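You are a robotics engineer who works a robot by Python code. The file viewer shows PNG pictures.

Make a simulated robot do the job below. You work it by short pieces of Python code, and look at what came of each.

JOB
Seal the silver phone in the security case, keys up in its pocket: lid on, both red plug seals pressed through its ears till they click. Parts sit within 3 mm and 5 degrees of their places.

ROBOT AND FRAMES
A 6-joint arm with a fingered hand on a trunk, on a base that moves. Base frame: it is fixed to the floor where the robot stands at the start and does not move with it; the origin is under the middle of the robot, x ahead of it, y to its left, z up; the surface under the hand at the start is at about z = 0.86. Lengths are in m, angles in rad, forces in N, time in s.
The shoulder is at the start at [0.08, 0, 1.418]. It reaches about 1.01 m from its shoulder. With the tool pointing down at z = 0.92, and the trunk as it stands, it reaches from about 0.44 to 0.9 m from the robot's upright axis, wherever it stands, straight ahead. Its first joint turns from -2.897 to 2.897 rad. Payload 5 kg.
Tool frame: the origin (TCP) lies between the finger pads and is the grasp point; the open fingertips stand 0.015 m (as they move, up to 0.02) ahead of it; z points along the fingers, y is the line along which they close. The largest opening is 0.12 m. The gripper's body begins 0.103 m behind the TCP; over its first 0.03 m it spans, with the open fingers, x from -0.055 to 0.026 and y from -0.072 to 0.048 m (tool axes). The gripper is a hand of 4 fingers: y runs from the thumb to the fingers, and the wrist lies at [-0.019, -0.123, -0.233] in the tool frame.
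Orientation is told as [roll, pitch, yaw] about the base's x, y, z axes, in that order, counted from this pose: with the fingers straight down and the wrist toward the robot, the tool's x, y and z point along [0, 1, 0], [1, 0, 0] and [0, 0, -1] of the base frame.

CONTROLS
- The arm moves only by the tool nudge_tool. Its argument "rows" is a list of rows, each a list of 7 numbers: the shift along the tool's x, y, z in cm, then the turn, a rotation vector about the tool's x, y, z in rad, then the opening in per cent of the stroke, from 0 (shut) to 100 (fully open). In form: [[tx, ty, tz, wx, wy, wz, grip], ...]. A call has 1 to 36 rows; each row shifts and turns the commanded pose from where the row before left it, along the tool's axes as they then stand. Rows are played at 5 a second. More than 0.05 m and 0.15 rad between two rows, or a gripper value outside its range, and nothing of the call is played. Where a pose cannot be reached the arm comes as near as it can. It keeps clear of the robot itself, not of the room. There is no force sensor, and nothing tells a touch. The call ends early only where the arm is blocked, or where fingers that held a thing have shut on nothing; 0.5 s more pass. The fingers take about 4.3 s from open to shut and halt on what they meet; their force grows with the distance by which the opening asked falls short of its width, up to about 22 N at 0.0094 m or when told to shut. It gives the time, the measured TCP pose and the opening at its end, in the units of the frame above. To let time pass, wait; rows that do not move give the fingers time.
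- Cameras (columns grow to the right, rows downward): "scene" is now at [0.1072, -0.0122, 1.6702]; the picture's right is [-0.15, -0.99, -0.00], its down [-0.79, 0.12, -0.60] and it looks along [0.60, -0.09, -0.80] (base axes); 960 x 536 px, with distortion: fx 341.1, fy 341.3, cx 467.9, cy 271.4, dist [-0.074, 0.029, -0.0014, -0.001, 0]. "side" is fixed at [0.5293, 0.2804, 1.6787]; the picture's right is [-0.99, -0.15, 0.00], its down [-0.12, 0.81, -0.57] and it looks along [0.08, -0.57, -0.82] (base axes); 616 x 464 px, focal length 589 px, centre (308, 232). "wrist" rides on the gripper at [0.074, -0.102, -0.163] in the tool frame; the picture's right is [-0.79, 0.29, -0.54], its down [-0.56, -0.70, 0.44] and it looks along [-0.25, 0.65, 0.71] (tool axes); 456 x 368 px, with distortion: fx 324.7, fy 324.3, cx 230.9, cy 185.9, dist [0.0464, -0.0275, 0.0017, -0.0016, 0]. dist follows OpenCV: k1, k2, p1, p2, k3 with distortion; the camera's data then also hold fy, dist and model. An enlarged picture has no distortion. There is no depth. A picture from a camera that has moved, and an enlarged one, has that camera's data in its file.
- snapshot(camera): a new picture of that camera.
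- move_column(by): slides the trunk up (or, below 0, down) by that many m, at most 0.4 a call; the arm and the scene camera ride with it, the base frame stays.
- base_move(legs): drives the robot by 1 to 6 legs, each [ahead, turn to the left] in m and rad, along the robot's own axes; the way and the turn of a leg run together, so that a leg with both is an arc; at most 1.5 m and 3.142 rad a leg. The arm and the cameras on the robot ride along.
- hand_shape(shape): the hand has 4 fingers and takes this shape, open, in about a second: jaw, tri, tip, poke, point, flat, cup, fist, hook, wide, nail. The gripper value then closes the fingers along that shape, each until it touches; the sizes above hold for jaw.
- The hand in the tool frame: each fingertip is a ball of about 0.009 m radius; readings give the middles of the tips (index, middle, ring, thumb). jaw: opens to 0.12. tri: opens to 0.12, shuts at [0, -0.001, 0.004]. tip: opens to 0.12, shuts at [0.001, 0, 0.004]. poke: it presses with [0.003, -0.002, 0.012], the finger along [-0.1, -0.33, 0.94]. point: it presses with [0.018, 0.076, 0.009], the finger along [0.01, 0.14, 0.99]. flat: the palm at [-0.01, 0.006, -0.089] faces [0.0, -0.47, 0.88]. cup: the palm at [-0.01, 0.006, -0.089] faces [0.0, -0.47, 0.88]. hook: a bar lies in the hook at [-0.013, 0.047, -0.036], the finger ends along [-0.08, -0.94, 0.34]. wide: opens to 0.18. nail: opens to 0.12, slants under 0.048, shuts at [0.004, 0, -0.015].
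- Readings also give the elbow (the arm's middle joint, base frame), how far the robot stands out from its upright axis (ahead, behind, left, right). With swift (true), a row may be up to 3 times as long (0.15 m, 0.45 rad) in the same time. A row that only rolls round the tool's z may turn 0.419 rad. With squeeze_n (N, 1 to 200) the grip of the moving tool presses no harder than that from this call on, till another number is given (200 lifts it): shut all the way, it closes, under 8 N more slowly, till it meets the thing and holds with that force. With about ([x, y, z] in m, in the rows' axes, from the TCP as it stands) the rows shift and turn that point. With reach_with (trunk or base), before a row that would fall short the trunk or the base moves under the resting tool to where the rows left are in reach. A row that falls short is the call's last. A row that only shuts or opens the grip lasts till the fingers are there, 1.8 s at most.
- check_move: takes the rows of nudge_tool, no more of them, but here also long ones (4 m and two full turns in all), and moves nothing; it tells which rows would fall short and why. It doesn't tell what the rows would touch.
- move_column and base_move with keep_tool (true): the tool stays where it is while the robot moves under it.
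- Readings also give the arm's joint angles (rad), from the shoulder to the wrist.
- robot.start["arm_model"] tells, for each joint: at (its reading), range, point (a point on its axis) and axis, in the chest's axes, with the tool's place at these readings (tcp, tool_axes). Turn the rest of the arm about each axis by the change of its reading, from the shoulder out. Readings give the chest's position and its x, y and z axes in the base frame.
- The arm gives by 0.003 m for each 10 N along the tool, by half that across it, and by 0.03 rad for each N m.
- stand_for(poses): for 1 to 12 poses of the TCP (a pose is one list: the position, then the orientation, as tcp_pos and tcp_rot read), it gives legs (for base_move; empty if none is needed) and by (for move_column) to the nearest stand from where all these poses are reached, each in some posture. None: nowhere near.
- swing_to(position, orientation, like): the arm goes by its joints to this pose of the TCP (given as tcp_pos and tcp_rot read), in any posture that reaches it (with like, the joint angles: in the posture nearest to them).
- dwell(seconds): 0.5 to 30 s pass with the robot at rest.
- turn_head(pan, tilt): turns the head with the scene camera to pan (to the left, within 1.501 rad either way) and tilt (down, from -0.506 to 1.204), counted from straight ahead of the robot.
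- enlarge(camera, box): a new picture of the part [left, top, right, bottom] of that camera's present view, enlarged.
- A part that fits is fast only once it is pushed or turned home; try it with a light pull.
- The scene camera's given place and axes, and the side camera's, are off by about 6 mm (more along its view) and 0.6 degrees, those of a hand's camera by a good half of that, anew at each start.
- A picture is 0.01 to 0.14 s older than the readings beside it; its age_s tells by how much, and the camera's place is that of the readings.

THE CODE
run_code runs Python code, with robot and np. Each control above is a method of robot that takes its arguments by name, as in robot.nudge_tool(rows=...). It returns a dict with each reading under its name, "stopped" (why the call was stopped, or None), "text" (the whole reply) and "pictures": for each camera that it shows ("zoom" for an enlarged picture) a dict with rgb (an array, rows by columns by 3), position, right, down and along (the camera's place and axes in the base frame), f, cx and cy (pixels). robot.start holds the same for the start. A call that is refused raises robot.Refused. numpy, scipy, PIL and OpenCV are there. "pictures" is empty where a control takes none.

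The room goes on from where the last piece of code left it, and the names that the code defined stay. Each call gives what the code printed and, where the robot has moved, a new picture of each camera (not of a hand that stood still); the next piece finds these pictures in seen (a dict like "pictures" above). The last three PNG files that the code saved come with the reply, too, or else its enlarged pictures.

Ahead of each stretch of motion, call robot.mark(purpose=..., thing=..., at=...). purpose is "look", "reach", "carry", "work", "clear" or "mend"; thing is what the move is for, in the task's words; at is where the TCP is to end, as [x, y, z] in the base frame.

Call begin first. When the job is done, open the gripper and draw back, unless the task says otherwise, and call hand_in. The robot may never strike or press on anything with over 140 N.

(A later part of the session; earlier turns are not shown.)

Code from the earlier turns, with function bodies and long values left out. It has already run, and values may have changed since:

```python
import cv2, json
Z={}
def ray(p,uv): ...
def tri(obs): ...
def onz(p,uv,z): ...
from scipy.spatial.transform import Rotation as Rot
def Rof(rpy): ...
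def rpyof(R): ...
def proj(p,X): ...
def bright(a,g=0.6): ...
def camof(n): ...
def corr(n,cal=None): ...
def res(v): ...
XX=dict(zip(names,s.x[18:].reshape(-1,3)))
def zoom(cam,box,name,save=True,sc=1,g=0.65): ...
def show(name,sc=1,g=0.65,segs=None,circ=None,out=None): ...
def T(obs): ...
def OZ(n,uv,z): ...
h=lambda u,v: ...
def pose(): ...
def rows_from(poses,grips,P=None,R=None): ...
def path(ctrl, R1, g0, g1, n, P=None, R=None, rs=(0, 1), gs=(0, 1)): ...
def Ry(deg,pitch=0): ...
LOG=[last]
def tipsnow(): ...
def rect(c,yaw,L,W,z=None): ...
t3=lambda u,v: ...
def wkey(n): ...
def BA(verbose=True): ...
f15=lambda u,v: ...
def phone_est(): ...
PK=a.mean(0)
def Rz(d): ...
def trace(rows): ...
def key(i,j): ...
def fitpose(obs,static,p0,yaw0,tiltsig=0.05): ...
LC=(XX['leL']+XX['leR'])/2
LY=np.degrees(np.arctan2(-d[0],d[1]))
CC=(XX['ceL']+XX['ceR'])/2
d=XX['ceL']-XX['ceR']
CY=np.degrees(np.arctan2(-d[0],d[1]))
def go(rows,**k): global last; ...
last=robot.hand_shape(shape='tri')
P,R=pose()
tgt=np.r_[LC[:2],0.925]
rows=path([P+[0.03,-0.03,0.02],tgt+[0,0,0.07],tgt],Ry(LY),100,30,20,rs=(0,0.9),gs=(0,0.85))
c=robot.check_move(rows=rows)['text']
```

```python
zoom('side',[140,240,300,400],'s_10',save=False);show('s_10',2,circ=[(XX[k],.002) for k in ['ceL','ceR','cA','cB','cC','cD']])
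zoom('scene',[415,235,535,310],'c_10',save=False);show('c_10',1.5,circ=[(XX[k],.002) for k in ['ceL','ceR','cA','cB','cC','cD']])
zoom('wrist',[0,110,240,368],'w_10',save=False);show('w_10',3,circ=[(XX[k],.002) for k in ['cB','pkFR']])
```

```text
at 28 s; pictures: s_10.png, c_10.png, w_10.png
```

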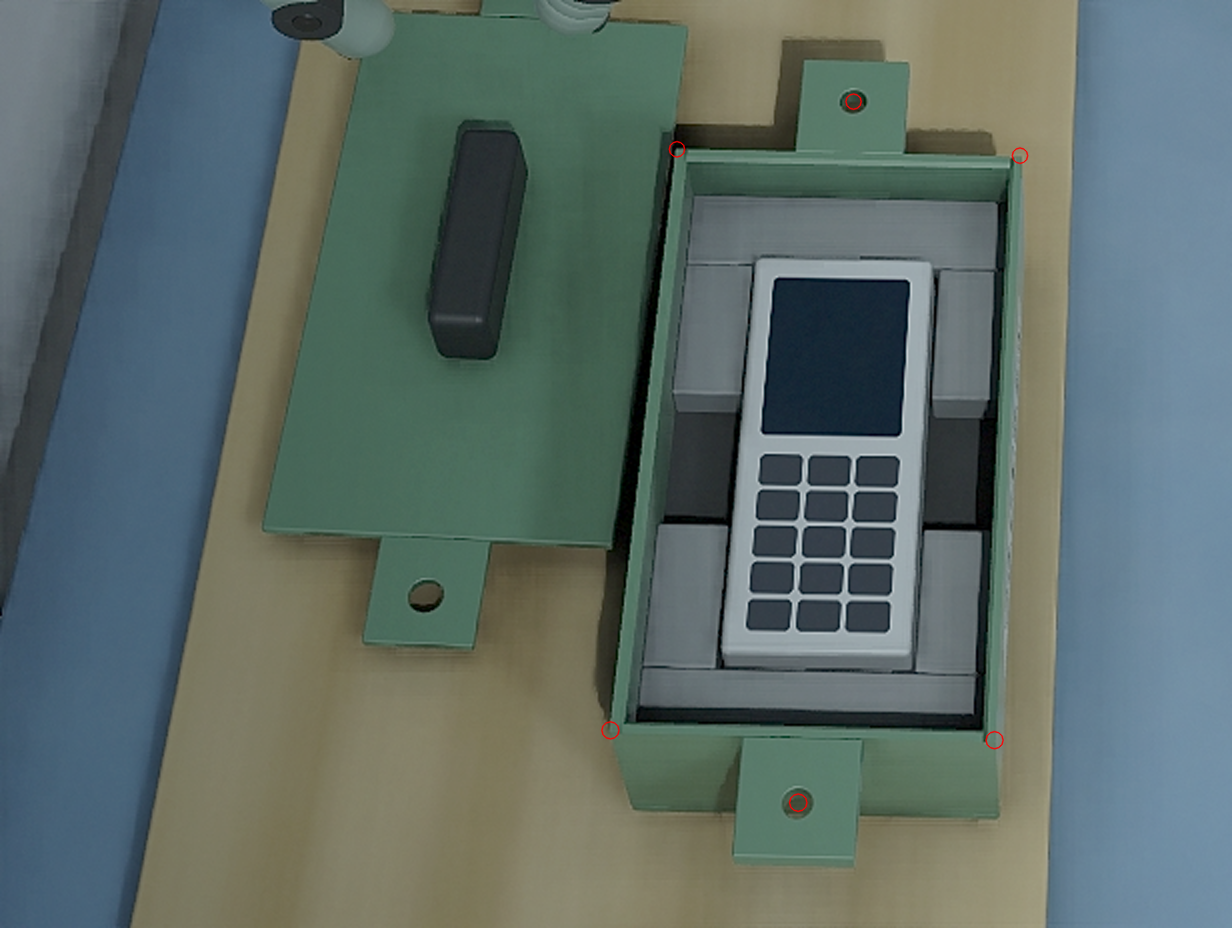

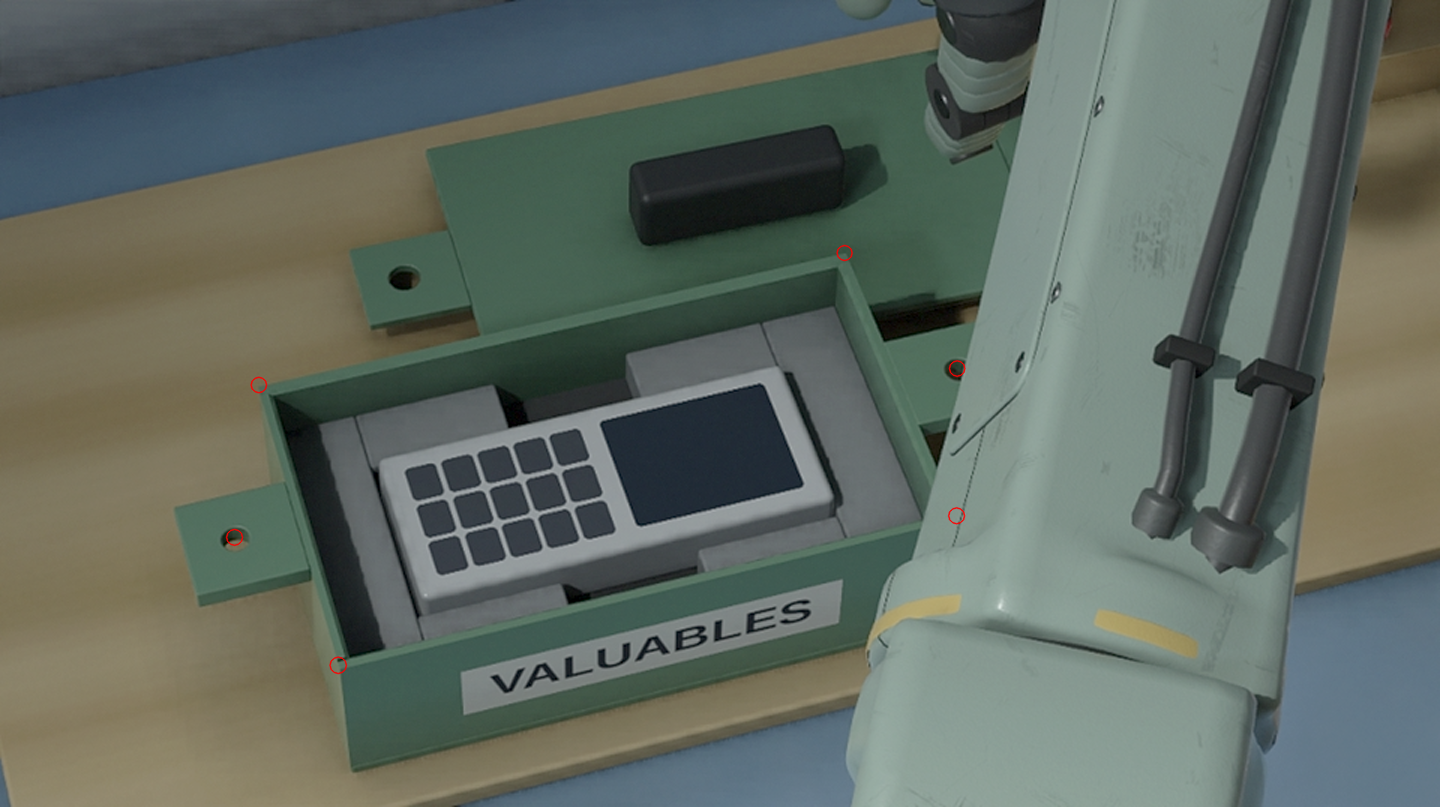

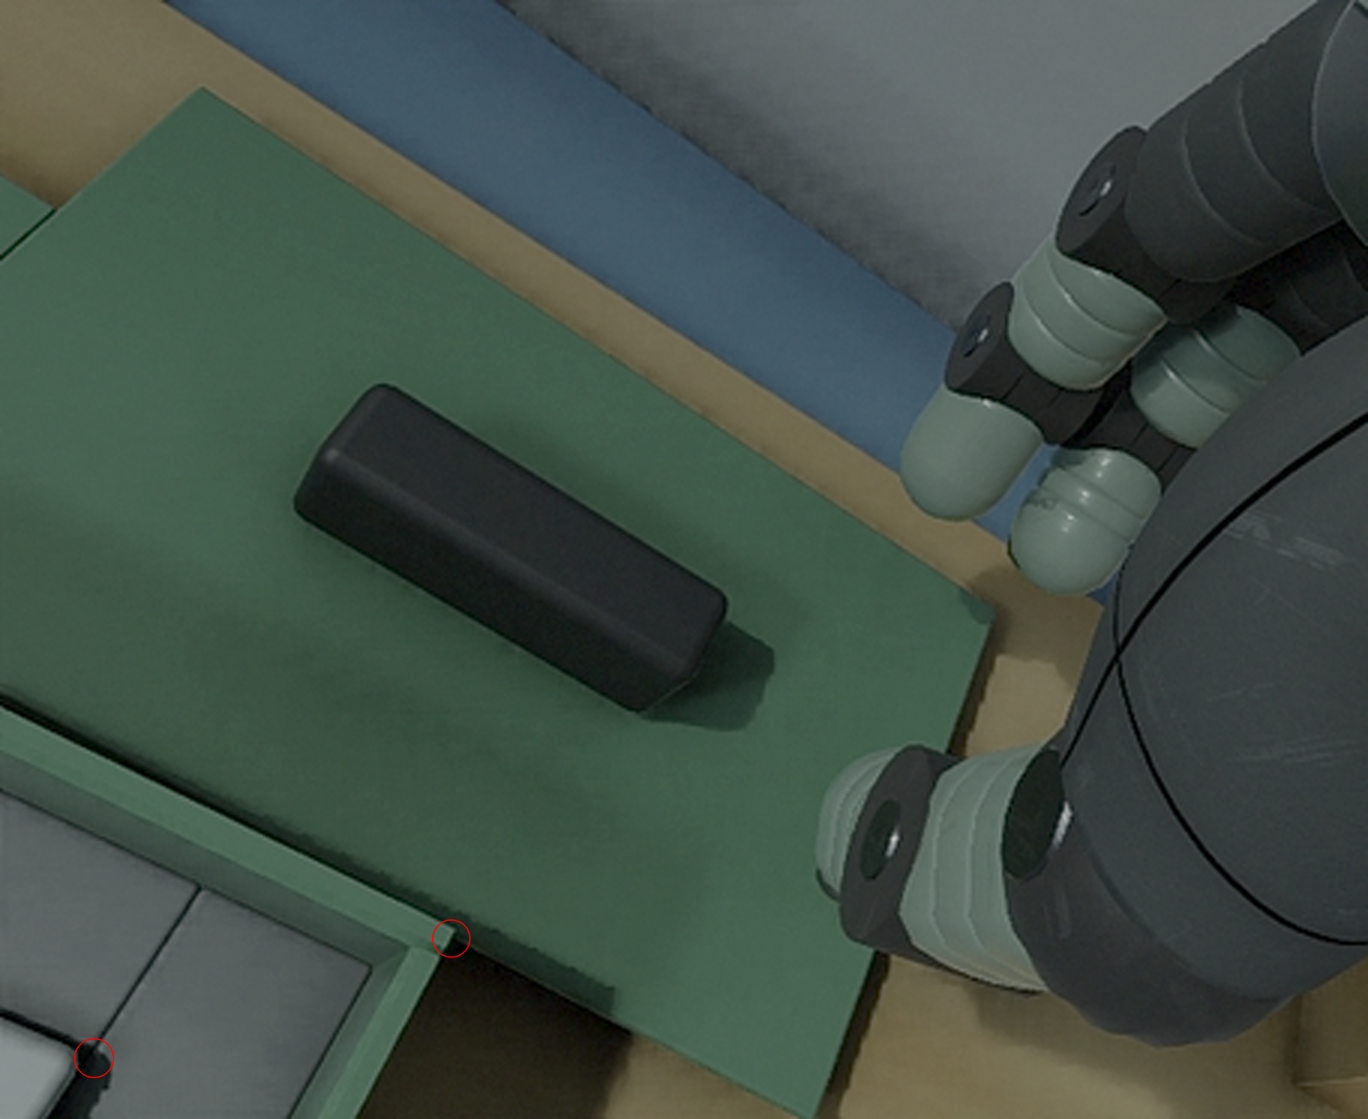

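```python
Ml={k:Rz(-LY)@(XX[k]-LC) for k in ['leL','leR','lFL','lFR','lNL','lNR']};print(Ml)
print({k:Rz(-CY)@(XX[k]-CC) for k in ['ceL','ceR','cA','cB','cC','cD']})
obs=[('s_10',h(426,595),Ml['leL']),('s_10',h(262,526),Ml['lFL']),('s_10',h(612,544),Ml['lNL']),('s_10',h(687,26),Ml['lNR']),('c_10',f15(404,278),Ml['leL']),('c_10',f15(427,150),Ml['lFL']),
('w_10',t3(202,87),Ml['lFL']),('w_10',t3(995,610),Ml['lFR']),('w_9',t3(583,1088),Ml['lNR'])]
stat=[('w_10',t3(456,927),XX['cB'])]
v=fitpose(obs,stat,LC+[0,0.06,0],LY)
LC2=v[:3].copy();LY2=LY+np.degrees(v[5]);print(LC2,LY2)
# fingertips as seen
P,R=pose()
for k,o in {'i':[('s_9',h(447,389)),('w_9',t3(729,398))],'m':[('s_9',h(465,305)),('w_9',t3(848,481))]}.items():
    X,e=T(o);print(k,R.T@(X-P),e)
```

```text
{'leL': array([ 0.    ,  0.0957, -0.    ]), 'leR': array([ 0.    , -0.0957,  0.    ]), 'lFL': array([ 0.0443,  0.0792, -0.0001]), 'lFR': array([ 0.0445, -0.0791, -0.0001]), 'lNL': array([-0.0444,  0.0791, -0.0001]), 'lNR': array([-0.0448, -0.0794, -0.0001])}
{'ceL': array([-0.    ,  0.0957, -0.    ]), 'ceR': array([ 0.    , -0.0957,  0.    ]), 'cA': array([0.045 , 0.0793, 0.0002]), 'cB': array([ 0.0448, -0.0797,  0.0002]), 'cC': array([-0.0442, -0.08  ,  0.0003]), 'cD': array([-0.0445,  0.0796,  0.0004])}
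cost 4.4 pos [ 0.7579 -0.1537  0.8781] rot deg [ 0.095  -0.0535 -0.1174] woff [-0.0003  0.0008 -0.0003 -0.0004 -0.0003 -0.0002]
[ 0.1  0.4  0.8  1.  -0.4 -0.1  0.6  0.1  0.7 -0.6  0.2 -0.5  0.1  0.3 -0.  -1.1 -0.2  0.1 -0.1  1. ]
[ 0.7579 -0.1537  0.8781] 5.871264873224387
i [0.0128 0.0266 0.0025] [0.0, 0.0]
m [-0.0094  0.0266  0.0028] [0.0, 0.0]
at 28 s; pictures: none, as the robot has not moved
```

```python
X,e=T([('s_9',h(738,339)),('w_9',t3(652,793))]);dip=R.T@(X-P);print(dip,e)
X,e=T([('s_9',h(752,244)),('w_9',t3(830,785))]);print(R.T@(X-P),e)
room=(Rz(-CY)@(LC2-CC))[0]-0.045;print('room',room)
if -dip[1]+0.01-0.003<room-0.004:
    tgt=np.r_[LC2[:2]+[0.0005,-0.0005],0.8965]
    robot.mark(purpose='reach',thing='lid',at=[float(x) for x in tgt])
    rows=path([tgt+[0,-0.01,0.035],tgt+[0,0,0.03],tgt],Ry(LY2),30,24,8,gs=(0,0.5));print(trace(rows))
    go(rows)
    t=tipsnow();print((Rz(-LY2)@(t-LC2).T).T)
    zoom('side',[130,220,280,350],'s_11',save=False);zoom('wrist',[60,138,360,368],'w_11',save=False)
    for n,sc in [('s_11',2),('w_11',2)]:
        show(n,sc,g=0.5,segs=[rect(LC2,LY2,.06,.016,.902)])
```

```text
[ 0.0125 -0.0387 -0.0213] [0.1, 0.1]
[ 0.0133 -0.0457 -0.0573] [0.4, 0.4]
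room 0.05388280097061558
[[ 0.769  -0.2068  0.9269]
 [ 0.767  -0.1986  0.9276]
 [ 0.7642 -0.1863  0.9282]
 [ 0.7611 -0.1717  0.927 ]
 [ 0.7589 -0.1592  0.9197]
 [ 0.7585 -0.1549  0.9079]
 [ 0.7584 -0.1543  0.8995]
 [ 0.7584 -0.1542  0.8965]]
{'stopped': None, 't': 30.3, 'tcp_pos': [0.7615, -0.1539, 0.8957], 'tcp_rot': [0.001, -0.002, 0.101], 'width': 0.0292, 'fingertips': [[0.0114, 0.0229, 0.005], [-0.0111, 0.0237, 0.0051], [-0.0333, -0.0077, -0.0645], [-0.0004, -0.0236, 0.0033]], 'joint angles': [0.319, 0.559, 0.0, 1.227, 0.269, -1.194, -0.445], 'chest position': [0.0007, 0.0012, 1.4187]}
[[ 0.0265  0.0109  0.0127]
 [ 0.0272 -0.0116  0.0125]
 [-0.0043 -0.0339  0.082 ]
 [-0.0201 -0.0009  0.0143]]
at 30 s; pictures: scene, wrist, side, s_11.png, w_11.png
```

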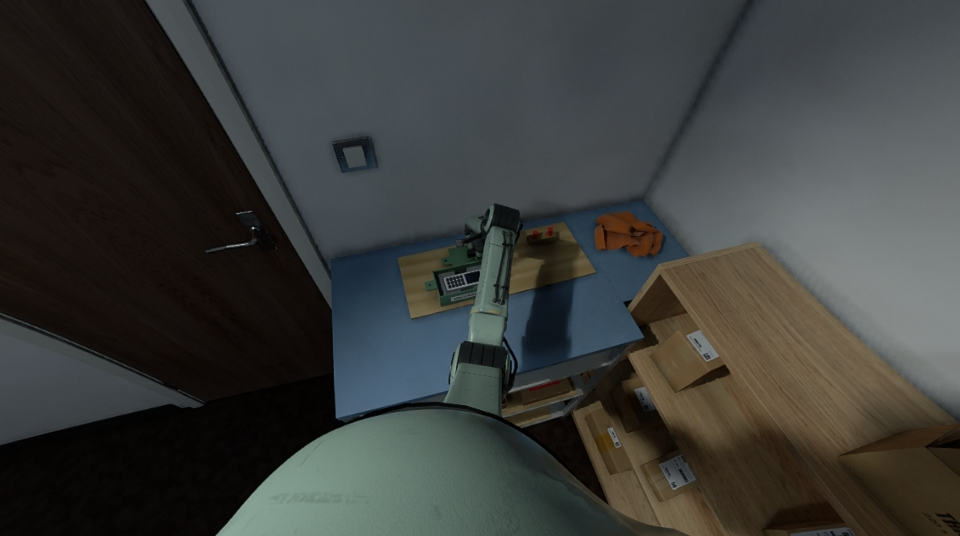

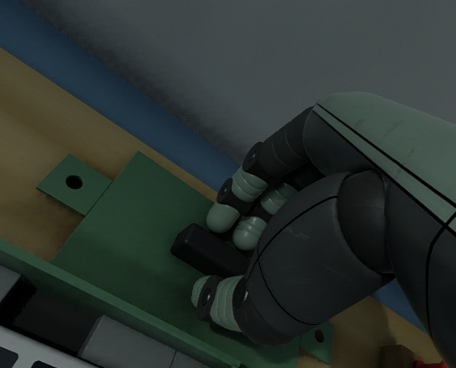

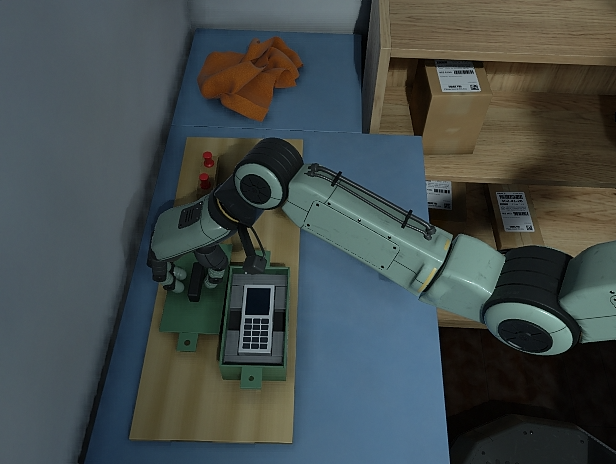

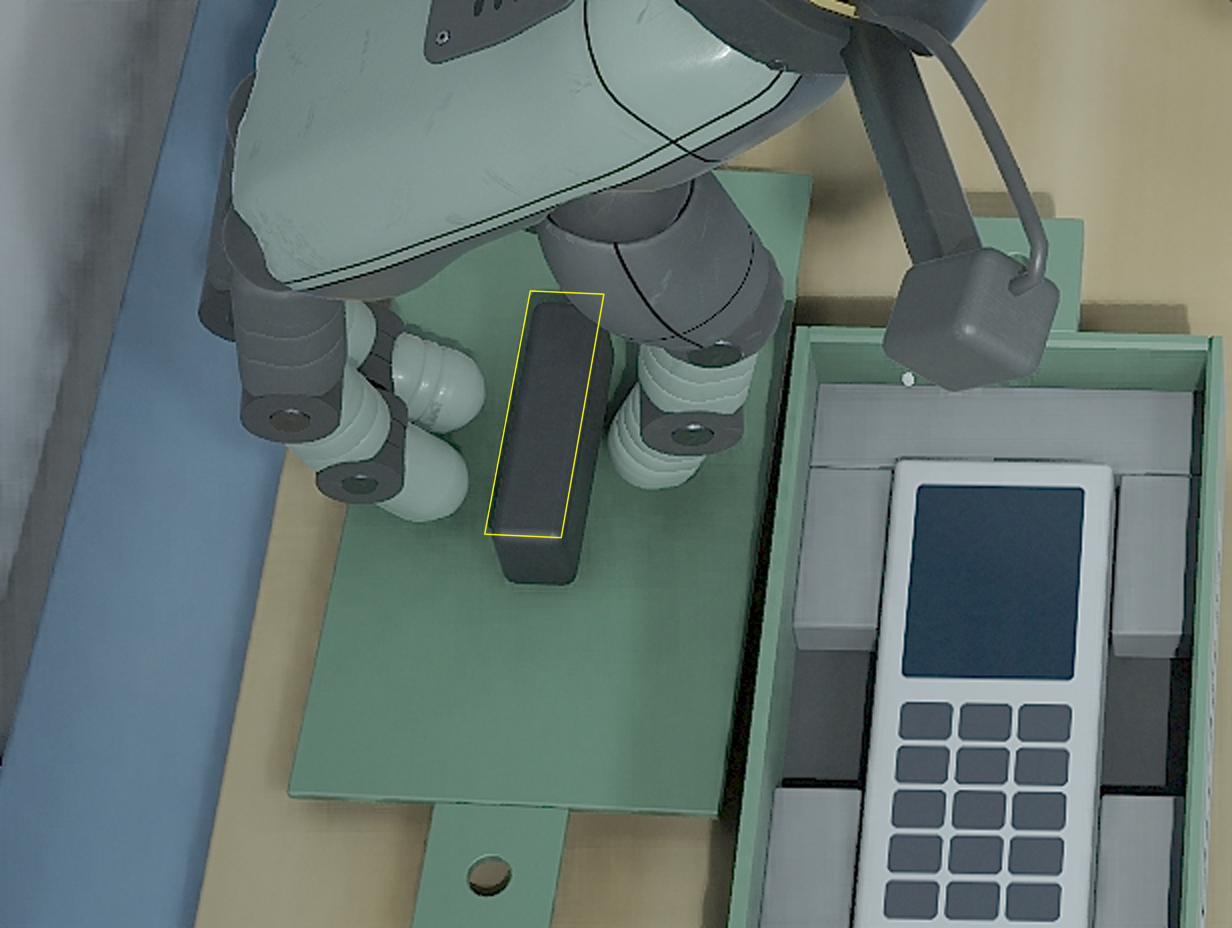

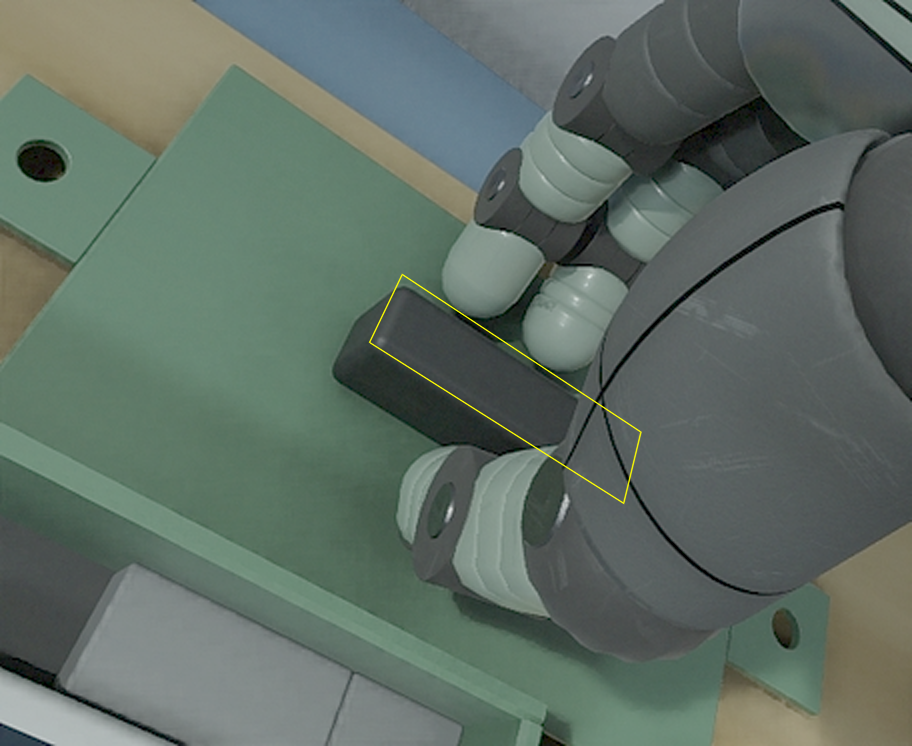

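```python
go([[0,-0.25,0,0,0,0,20],[0,0,0,0,0,0,0]],squeeze_n=14)
t=tipsnow();print((Rz(-LY2)@(t-LC2).T).T)
zoom('side',[140,230,300,390],'s_12',save=False);zoom('wrist',[0,90,345,368],'w_12',save=False)
def lidpts(c,y): return [(c+Rz(y)@m,.002) for m in Ml.values()]
for n,sc in [('s_12',2),('w_12',3)]:
    show(n,sc,g=0.5,circ=lidpts(LC2,LY2))
```

```text
{'stopped': None, 't': 32.2, 'tcp_pos': [0.7576, -0.154, 0.8947], 'tcp_rot': [0.001, -0.002, 0.101], 'width': 0.0149, 'fingertips': [[0.0113, 0.0155, 0.0036], [-0.0115, 0.0144, 0.0034], [-0.0325, -0.0081, -0.072], [0.0006, -0.0151, 0.0035]], 'joint angles': [0.323, 0.552, 0.0, 1.237, 0.271, -1.197, -0.447], 'chest position': [0.0009, 0.0011, 1.4186]}
[[ 0.0152  0.0111  0.013 ]
 [ 0.014  -0.0117  0.0132]
 [-0.0086 -0.0328  0.0885]
 [-0.0154  0.0004  0.0131]]
at 32 s; pictures: scene, wrist, side, s_12.png, w_12.png
```

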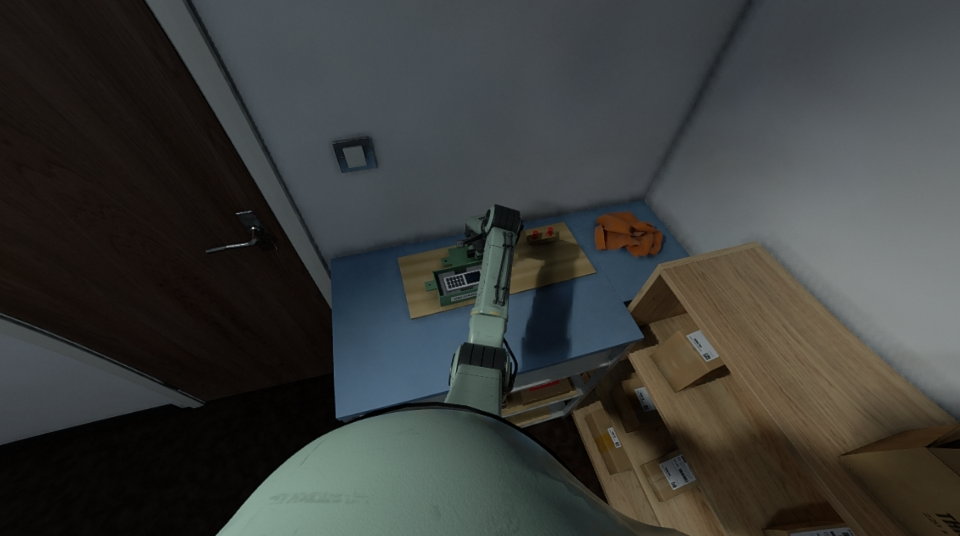

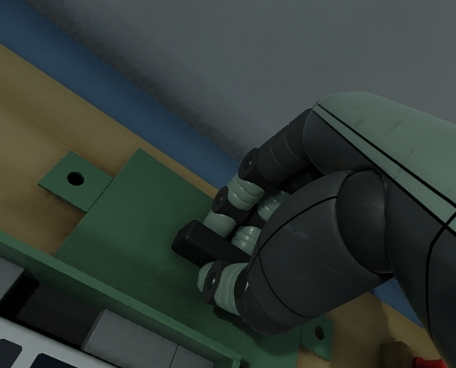

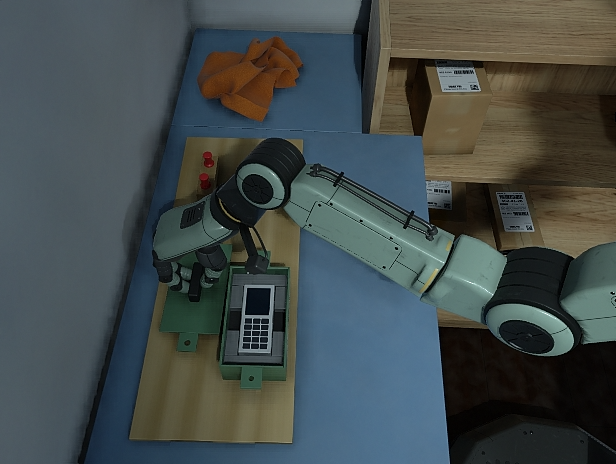

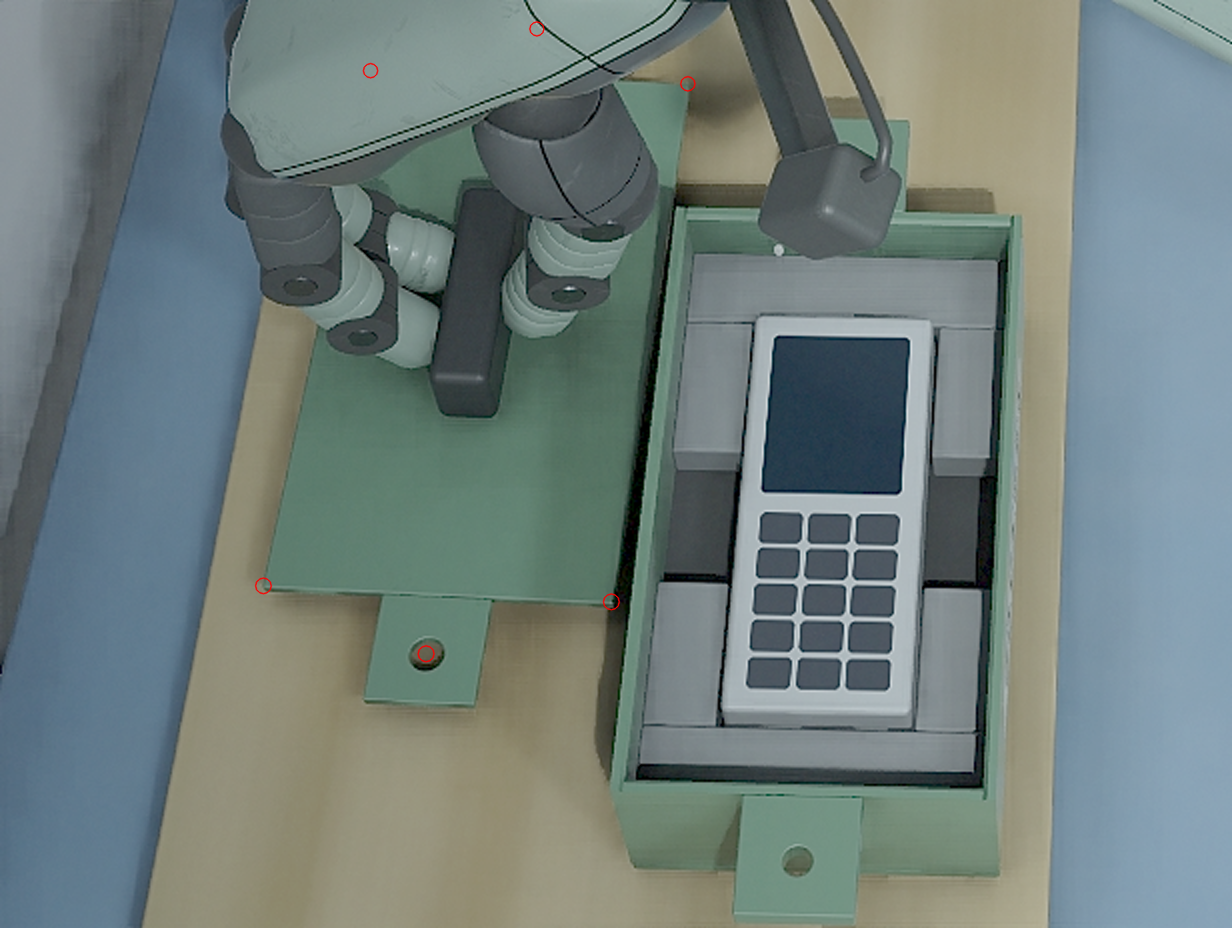

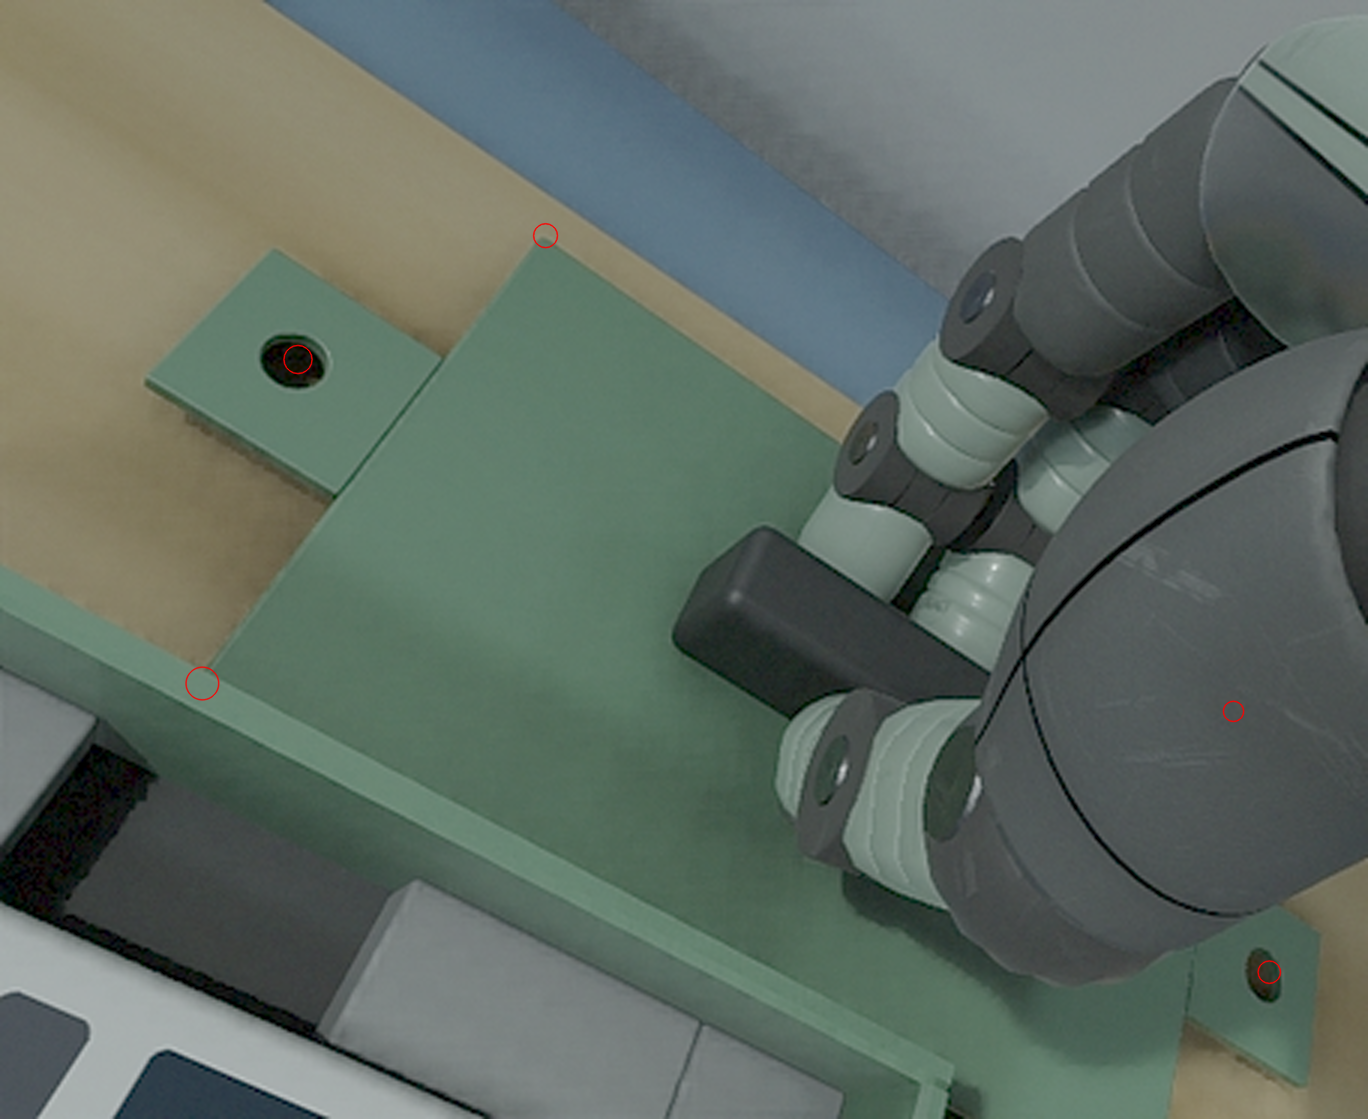

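```python
P,R=pose();R1=Rz(CY-LY2)@R
tgt=np.r_[CC[:2],0.934]+Rz(CY-LY2)@(P-LC2)
rows=path([P+[0.002,0,0.06],P+[0.002,0,0.10],P+[0,0,0.125],tgt+[0,0,0.06],tgt+[0,0,0.025],tgt],R1,0,0,16,rs=(0.3,0.85))
print(trace(rows)-P);c=robot.check_move(rows=rows)['text'];print(c)
if c.startswith('every'):
    robot.mark(purpose='carry',thing='lid',at=[float(tgt[0]),float(tgt[1]),float(tgt[2]-0.013)])
    go(rows)
    zoom('side',[175,235,335,395],'s_13',save=False);zoom('wrist',[0,90,345,368],'w_13',save=False);zoom('scene',[415,250,513,305],'c_13',save=False)
    for n,sc in [('s_13',2),('w_13',3),('c_13',1.5)]:
        show(n,sc,g=0.5)
```

```text
[[ 0.0001  0.      0.0022]
 [ 0.0003  0.      0.0087]
 [ 0.0006  0.      0.0194]
 [ 0.0008  0.0001  0.0336]
 [ 0.0003  0.0004  0.051 ]
 [-0.0024  0.0019  0.0706]
 [-0.0113  0.0063  0.0896]
 [-0.0281  0.0146  0.1015]
 [-0.0478  0.0244  0.1049]
 [-0.0669  0.034   0.1026]
 [-0.0837  0.0424  0.0961]
 [-0.0965  0.0489  0.0864]
 [-0.1039  0.0526  0.0749]
 [-0.1063  0.0538  0.0646]
 [-0.1066  0.054   0.0581]
 [-0.1066  0.054   0.0559]]
every row is in reach
fingertips at the last pose, as now bent (base frame): [[0.664, -0.088, 0.948], [0.667, -0.111, 0.948], [0.647, -0.134, 1.024], [0.636, -0.103, 0.949]]
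{'stopped': None, 't': 35.7, 'tcp_pos': [0.6507, -0.102, 0.9509], 'tcp_rot': [-0.004, -0.002, 0.13], 'width': 0.0144, 'fingertips': [[0.0113, 0.0155, 0.0036], [-0.0115, 0.0144, 0.0034], [-0.0327, -0.0051, -0.0776], [0.0006, -0.0151, 0.0035]], 'joint angles': [0.293, 0.307, 0.0, 1.806, 0.248, -1.51, -0.363], 'chest position': [0.0011, 0.0011, 1.4186]}
at 36 s; pictures: scene, wrist, side, s_13.png, w_13.png, c_13.png
```

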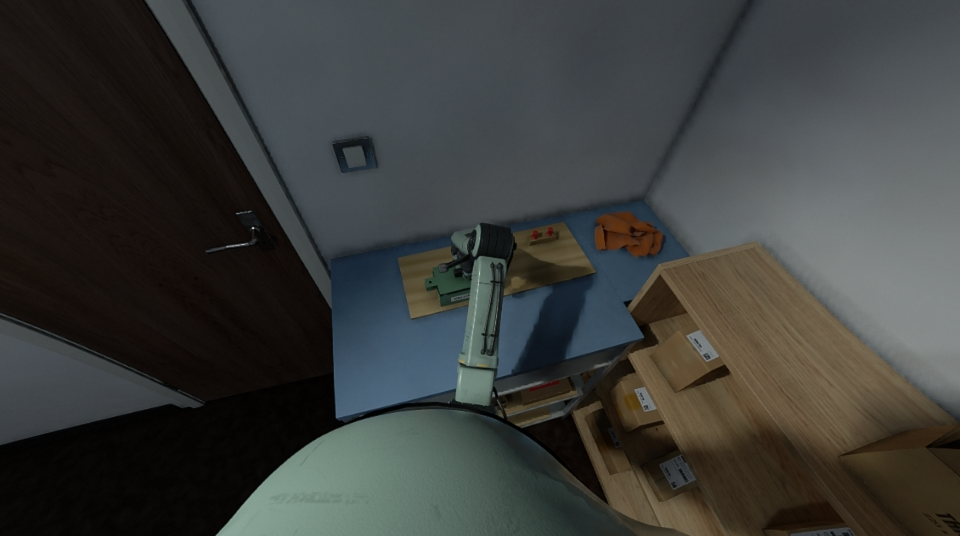

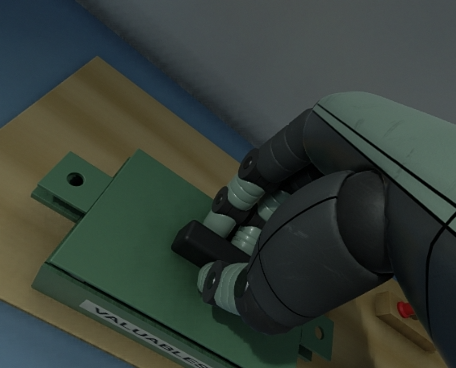

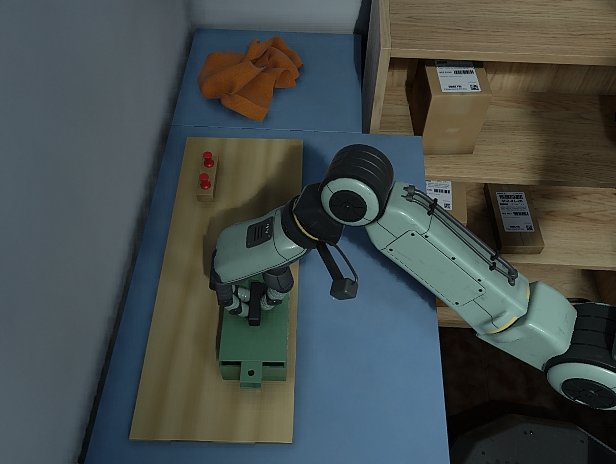

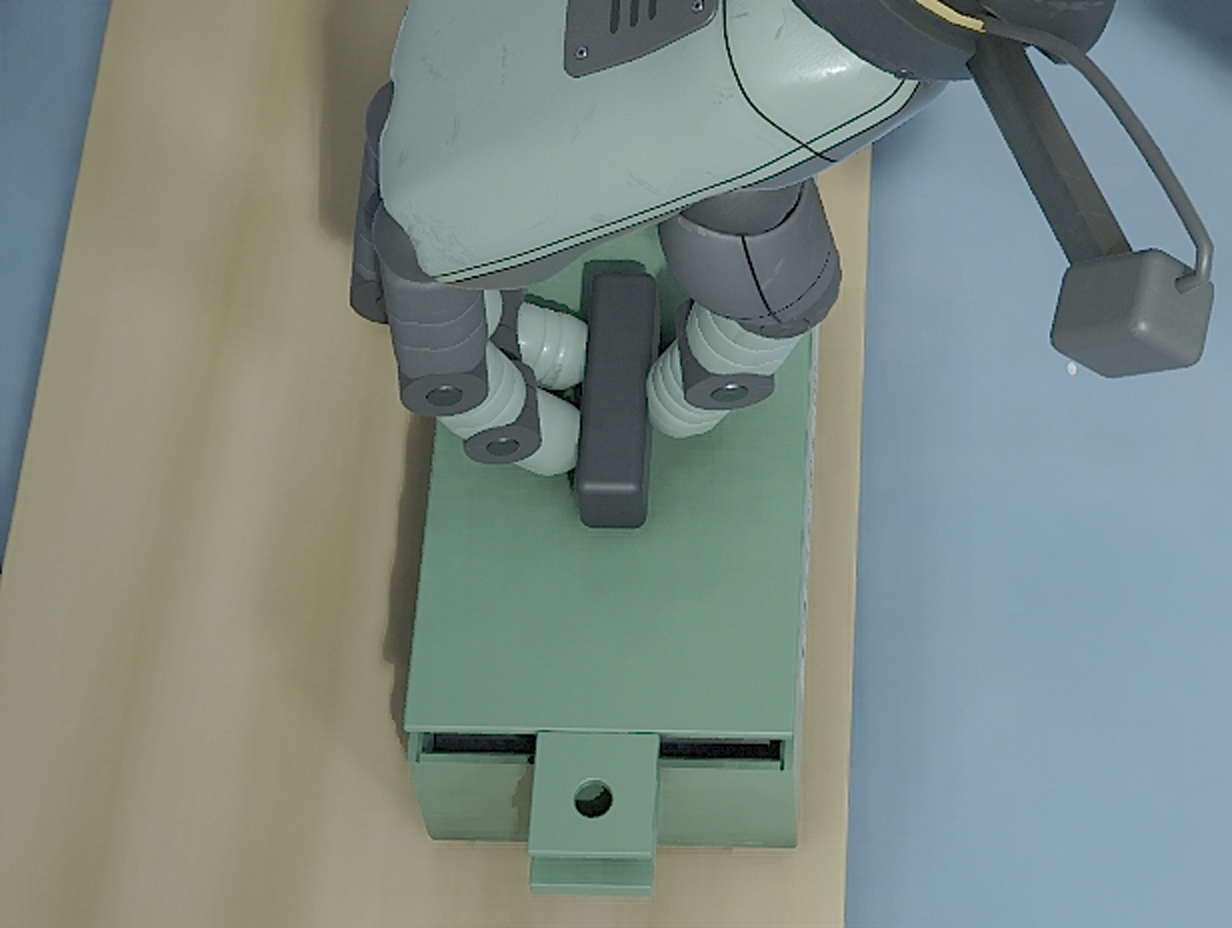

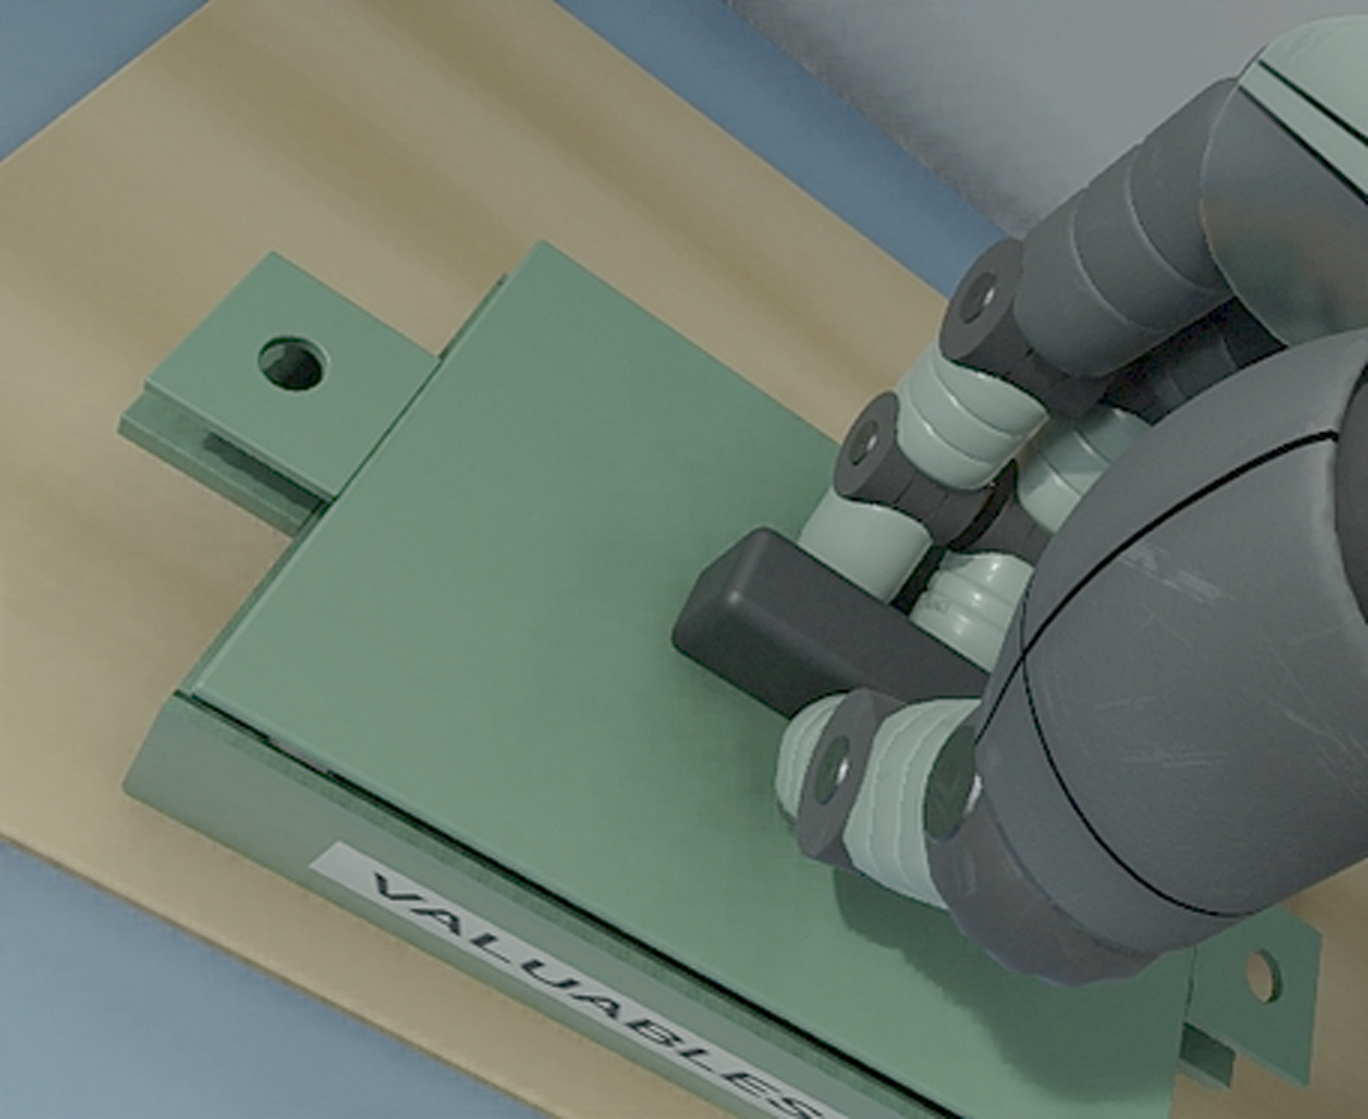

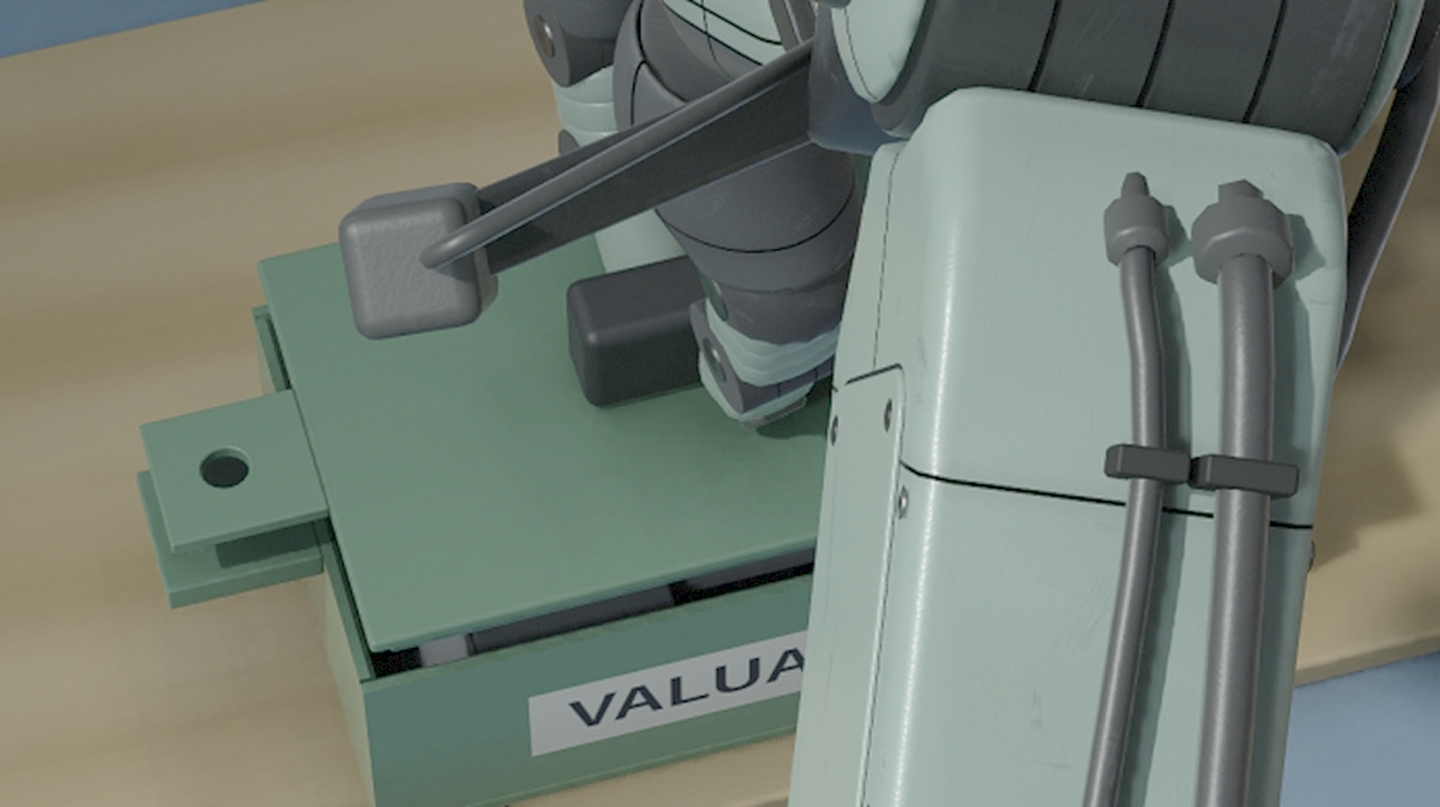

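```python
XX['eLN'],e=T([('s_10',h(855,858)),('c_10',f15(198,594))]);print(Rz(-CY)@(XX['eLN']-CC),e)
XX['eRN'],e=T([('s_10',h(909,62)),('c_8',f15(1296,325))]);print(Rz(-CY)@(XX['eRN']-CC),e)
obs=[('s_13',h(594,797),Ml['leL']),('s_13',h(404,725),Ml['lFL']),('s_13',h(794,732),Ml['lNL']),('c_13',f15(224.5,467),Ml['leL']),('c_13',f15(258,262),Ml['lFL']),('c_13',f15(371,645),Ml['lNL']),
('w_13',t3(294,362),Ml['leL']),('w_13',t3(1265,975),Ml['leR']),('w_13',t3(541,239),Ml['lFL']),('w_13',t3(196,686),Ml['lNL'])]
stat=[('w_13',t3(166,701),XX['cD']),('w_13',t3(503,273),XX['cA']),('w_13',t3(123,415),XX['eLN']),('w_13',t3(1231,1084),XX['eRN']),('c_13',f15(252,309),XX['cA']),('c_13',f15(363,687),XX['cD'])]
v=fitpose(obs,stat,np.r_[CC[:2],.934],CY);print('offset',Rz(-CY)@(v[:3]-CC),v[:3]-CC)
print(T([('s_13',h(594,797)),('c_13',f15(224.5,467))])[0]-T([('s_10',h(797.5,802.5)),('c_10',f15(235,537.5))])[0])
```

```text
[-0.0138  0.1081 -0.0007] [0.1, 0.1]
[-0.0138 -0.1088 -0.0005] [0.0, 0.0]
cost 12.7 pos [ 0.6509 -0.1018  0.9343] rot deg [-0.565  -0.1094  0.0807] woff [ 0.0001 -0.0002  0.0005  0.0003  0.0002  0.0003]
[ 0.6  1.   2.2  0.3  0.   1.3 -0.   0.4  0.9 -1.   0.3 -0.9 -0.2  0.3 -0.2 -0.5  0.2  0.   0.2 -0.6 -0.4 -0.   1.4 -0.6  0.2  0.8 -0.8  0.2  0.9
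 -2.7 -1.2  1.6]
offset [-0.0007 -0.002   0.016 ] [-0.0004 -0.0021  0.016 ]
[-0.0006 -0.0021  0.0155]
at 36 s; pictures: none, as the robot has not moved
```

```python
P,R=pose()
R1=Rz(CY)@Rot.from_rotvec(-v[3:6]*0.8).as_matrix()@Rz(-CY)@R
go(path([P+[0.0004,0.0019,-0.0042]],R1,0,0,4))
zoom('side',[175,235,335,395],'s_14',save=False);zoom('wrist',[0,90,345,368],'w_14',save=False);zoom('scene',[415,250,513,305],'c_14',save=False)
def track(n0,n1,uv,r=9,S=25):
    a=cv2.cvtColor(Z[n0]['rgb'],cv2.COLOR_RGB2GRAY).astype(np.float32);b=cv2.cvtColor(Z[n1]['rgb'],cv2.COLOR_RGB2GRAY).astype(np.float32)
    tp=cv2.getRectSubPix(a,(2*r+1,2*r+1),(float(uv[0]),float(uv[1])));se=cv2.getRectSubPix(b,(2*(r+S)+1,2*(r+S)+1),(float(uv[0]),float(uv[1])))
    m=cv2.matchTemplate(cv2.resize(se,None,fx=4,fy=4),cv2.resize(tp,None,fx=4,fy=4),cv2.TM_CCOEFF_NORMED);_,q,_,l=cv2.minMaxLoc(m)
    return (uv[0]+l[0]/4-S,uv[1]+l[1]/4-S),q
for n,sc in [('s_14',2),('w_14',3),('c_14',1.5)]:
    show(n,sc,g=0.5)
```

```text
{'stopped': None, 't': 36.7, 'tcp_pos': [0.6501, -0.1003, 0.9466], 'tcp_rot': [0.006, -0.002, 0.13], 'width': 0.0144, 'fingertips': [[0.0113, 0.0155, 0.0036], [-0.0115, 0.0144, 0.0034], [-0.0327, -0.0051, -0.0776], [0.0006, -0.0151, 0.0035]], 'joint angles': [0.291, 0.302, 0.0, 1.799, 0.255, -1.499, -0.361], 'chest position': [0.001, 0.001, 1.4186]}
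at 37 s; pictures: scene, wrist, side, s_14.png, w_14.png, c_14.png
```

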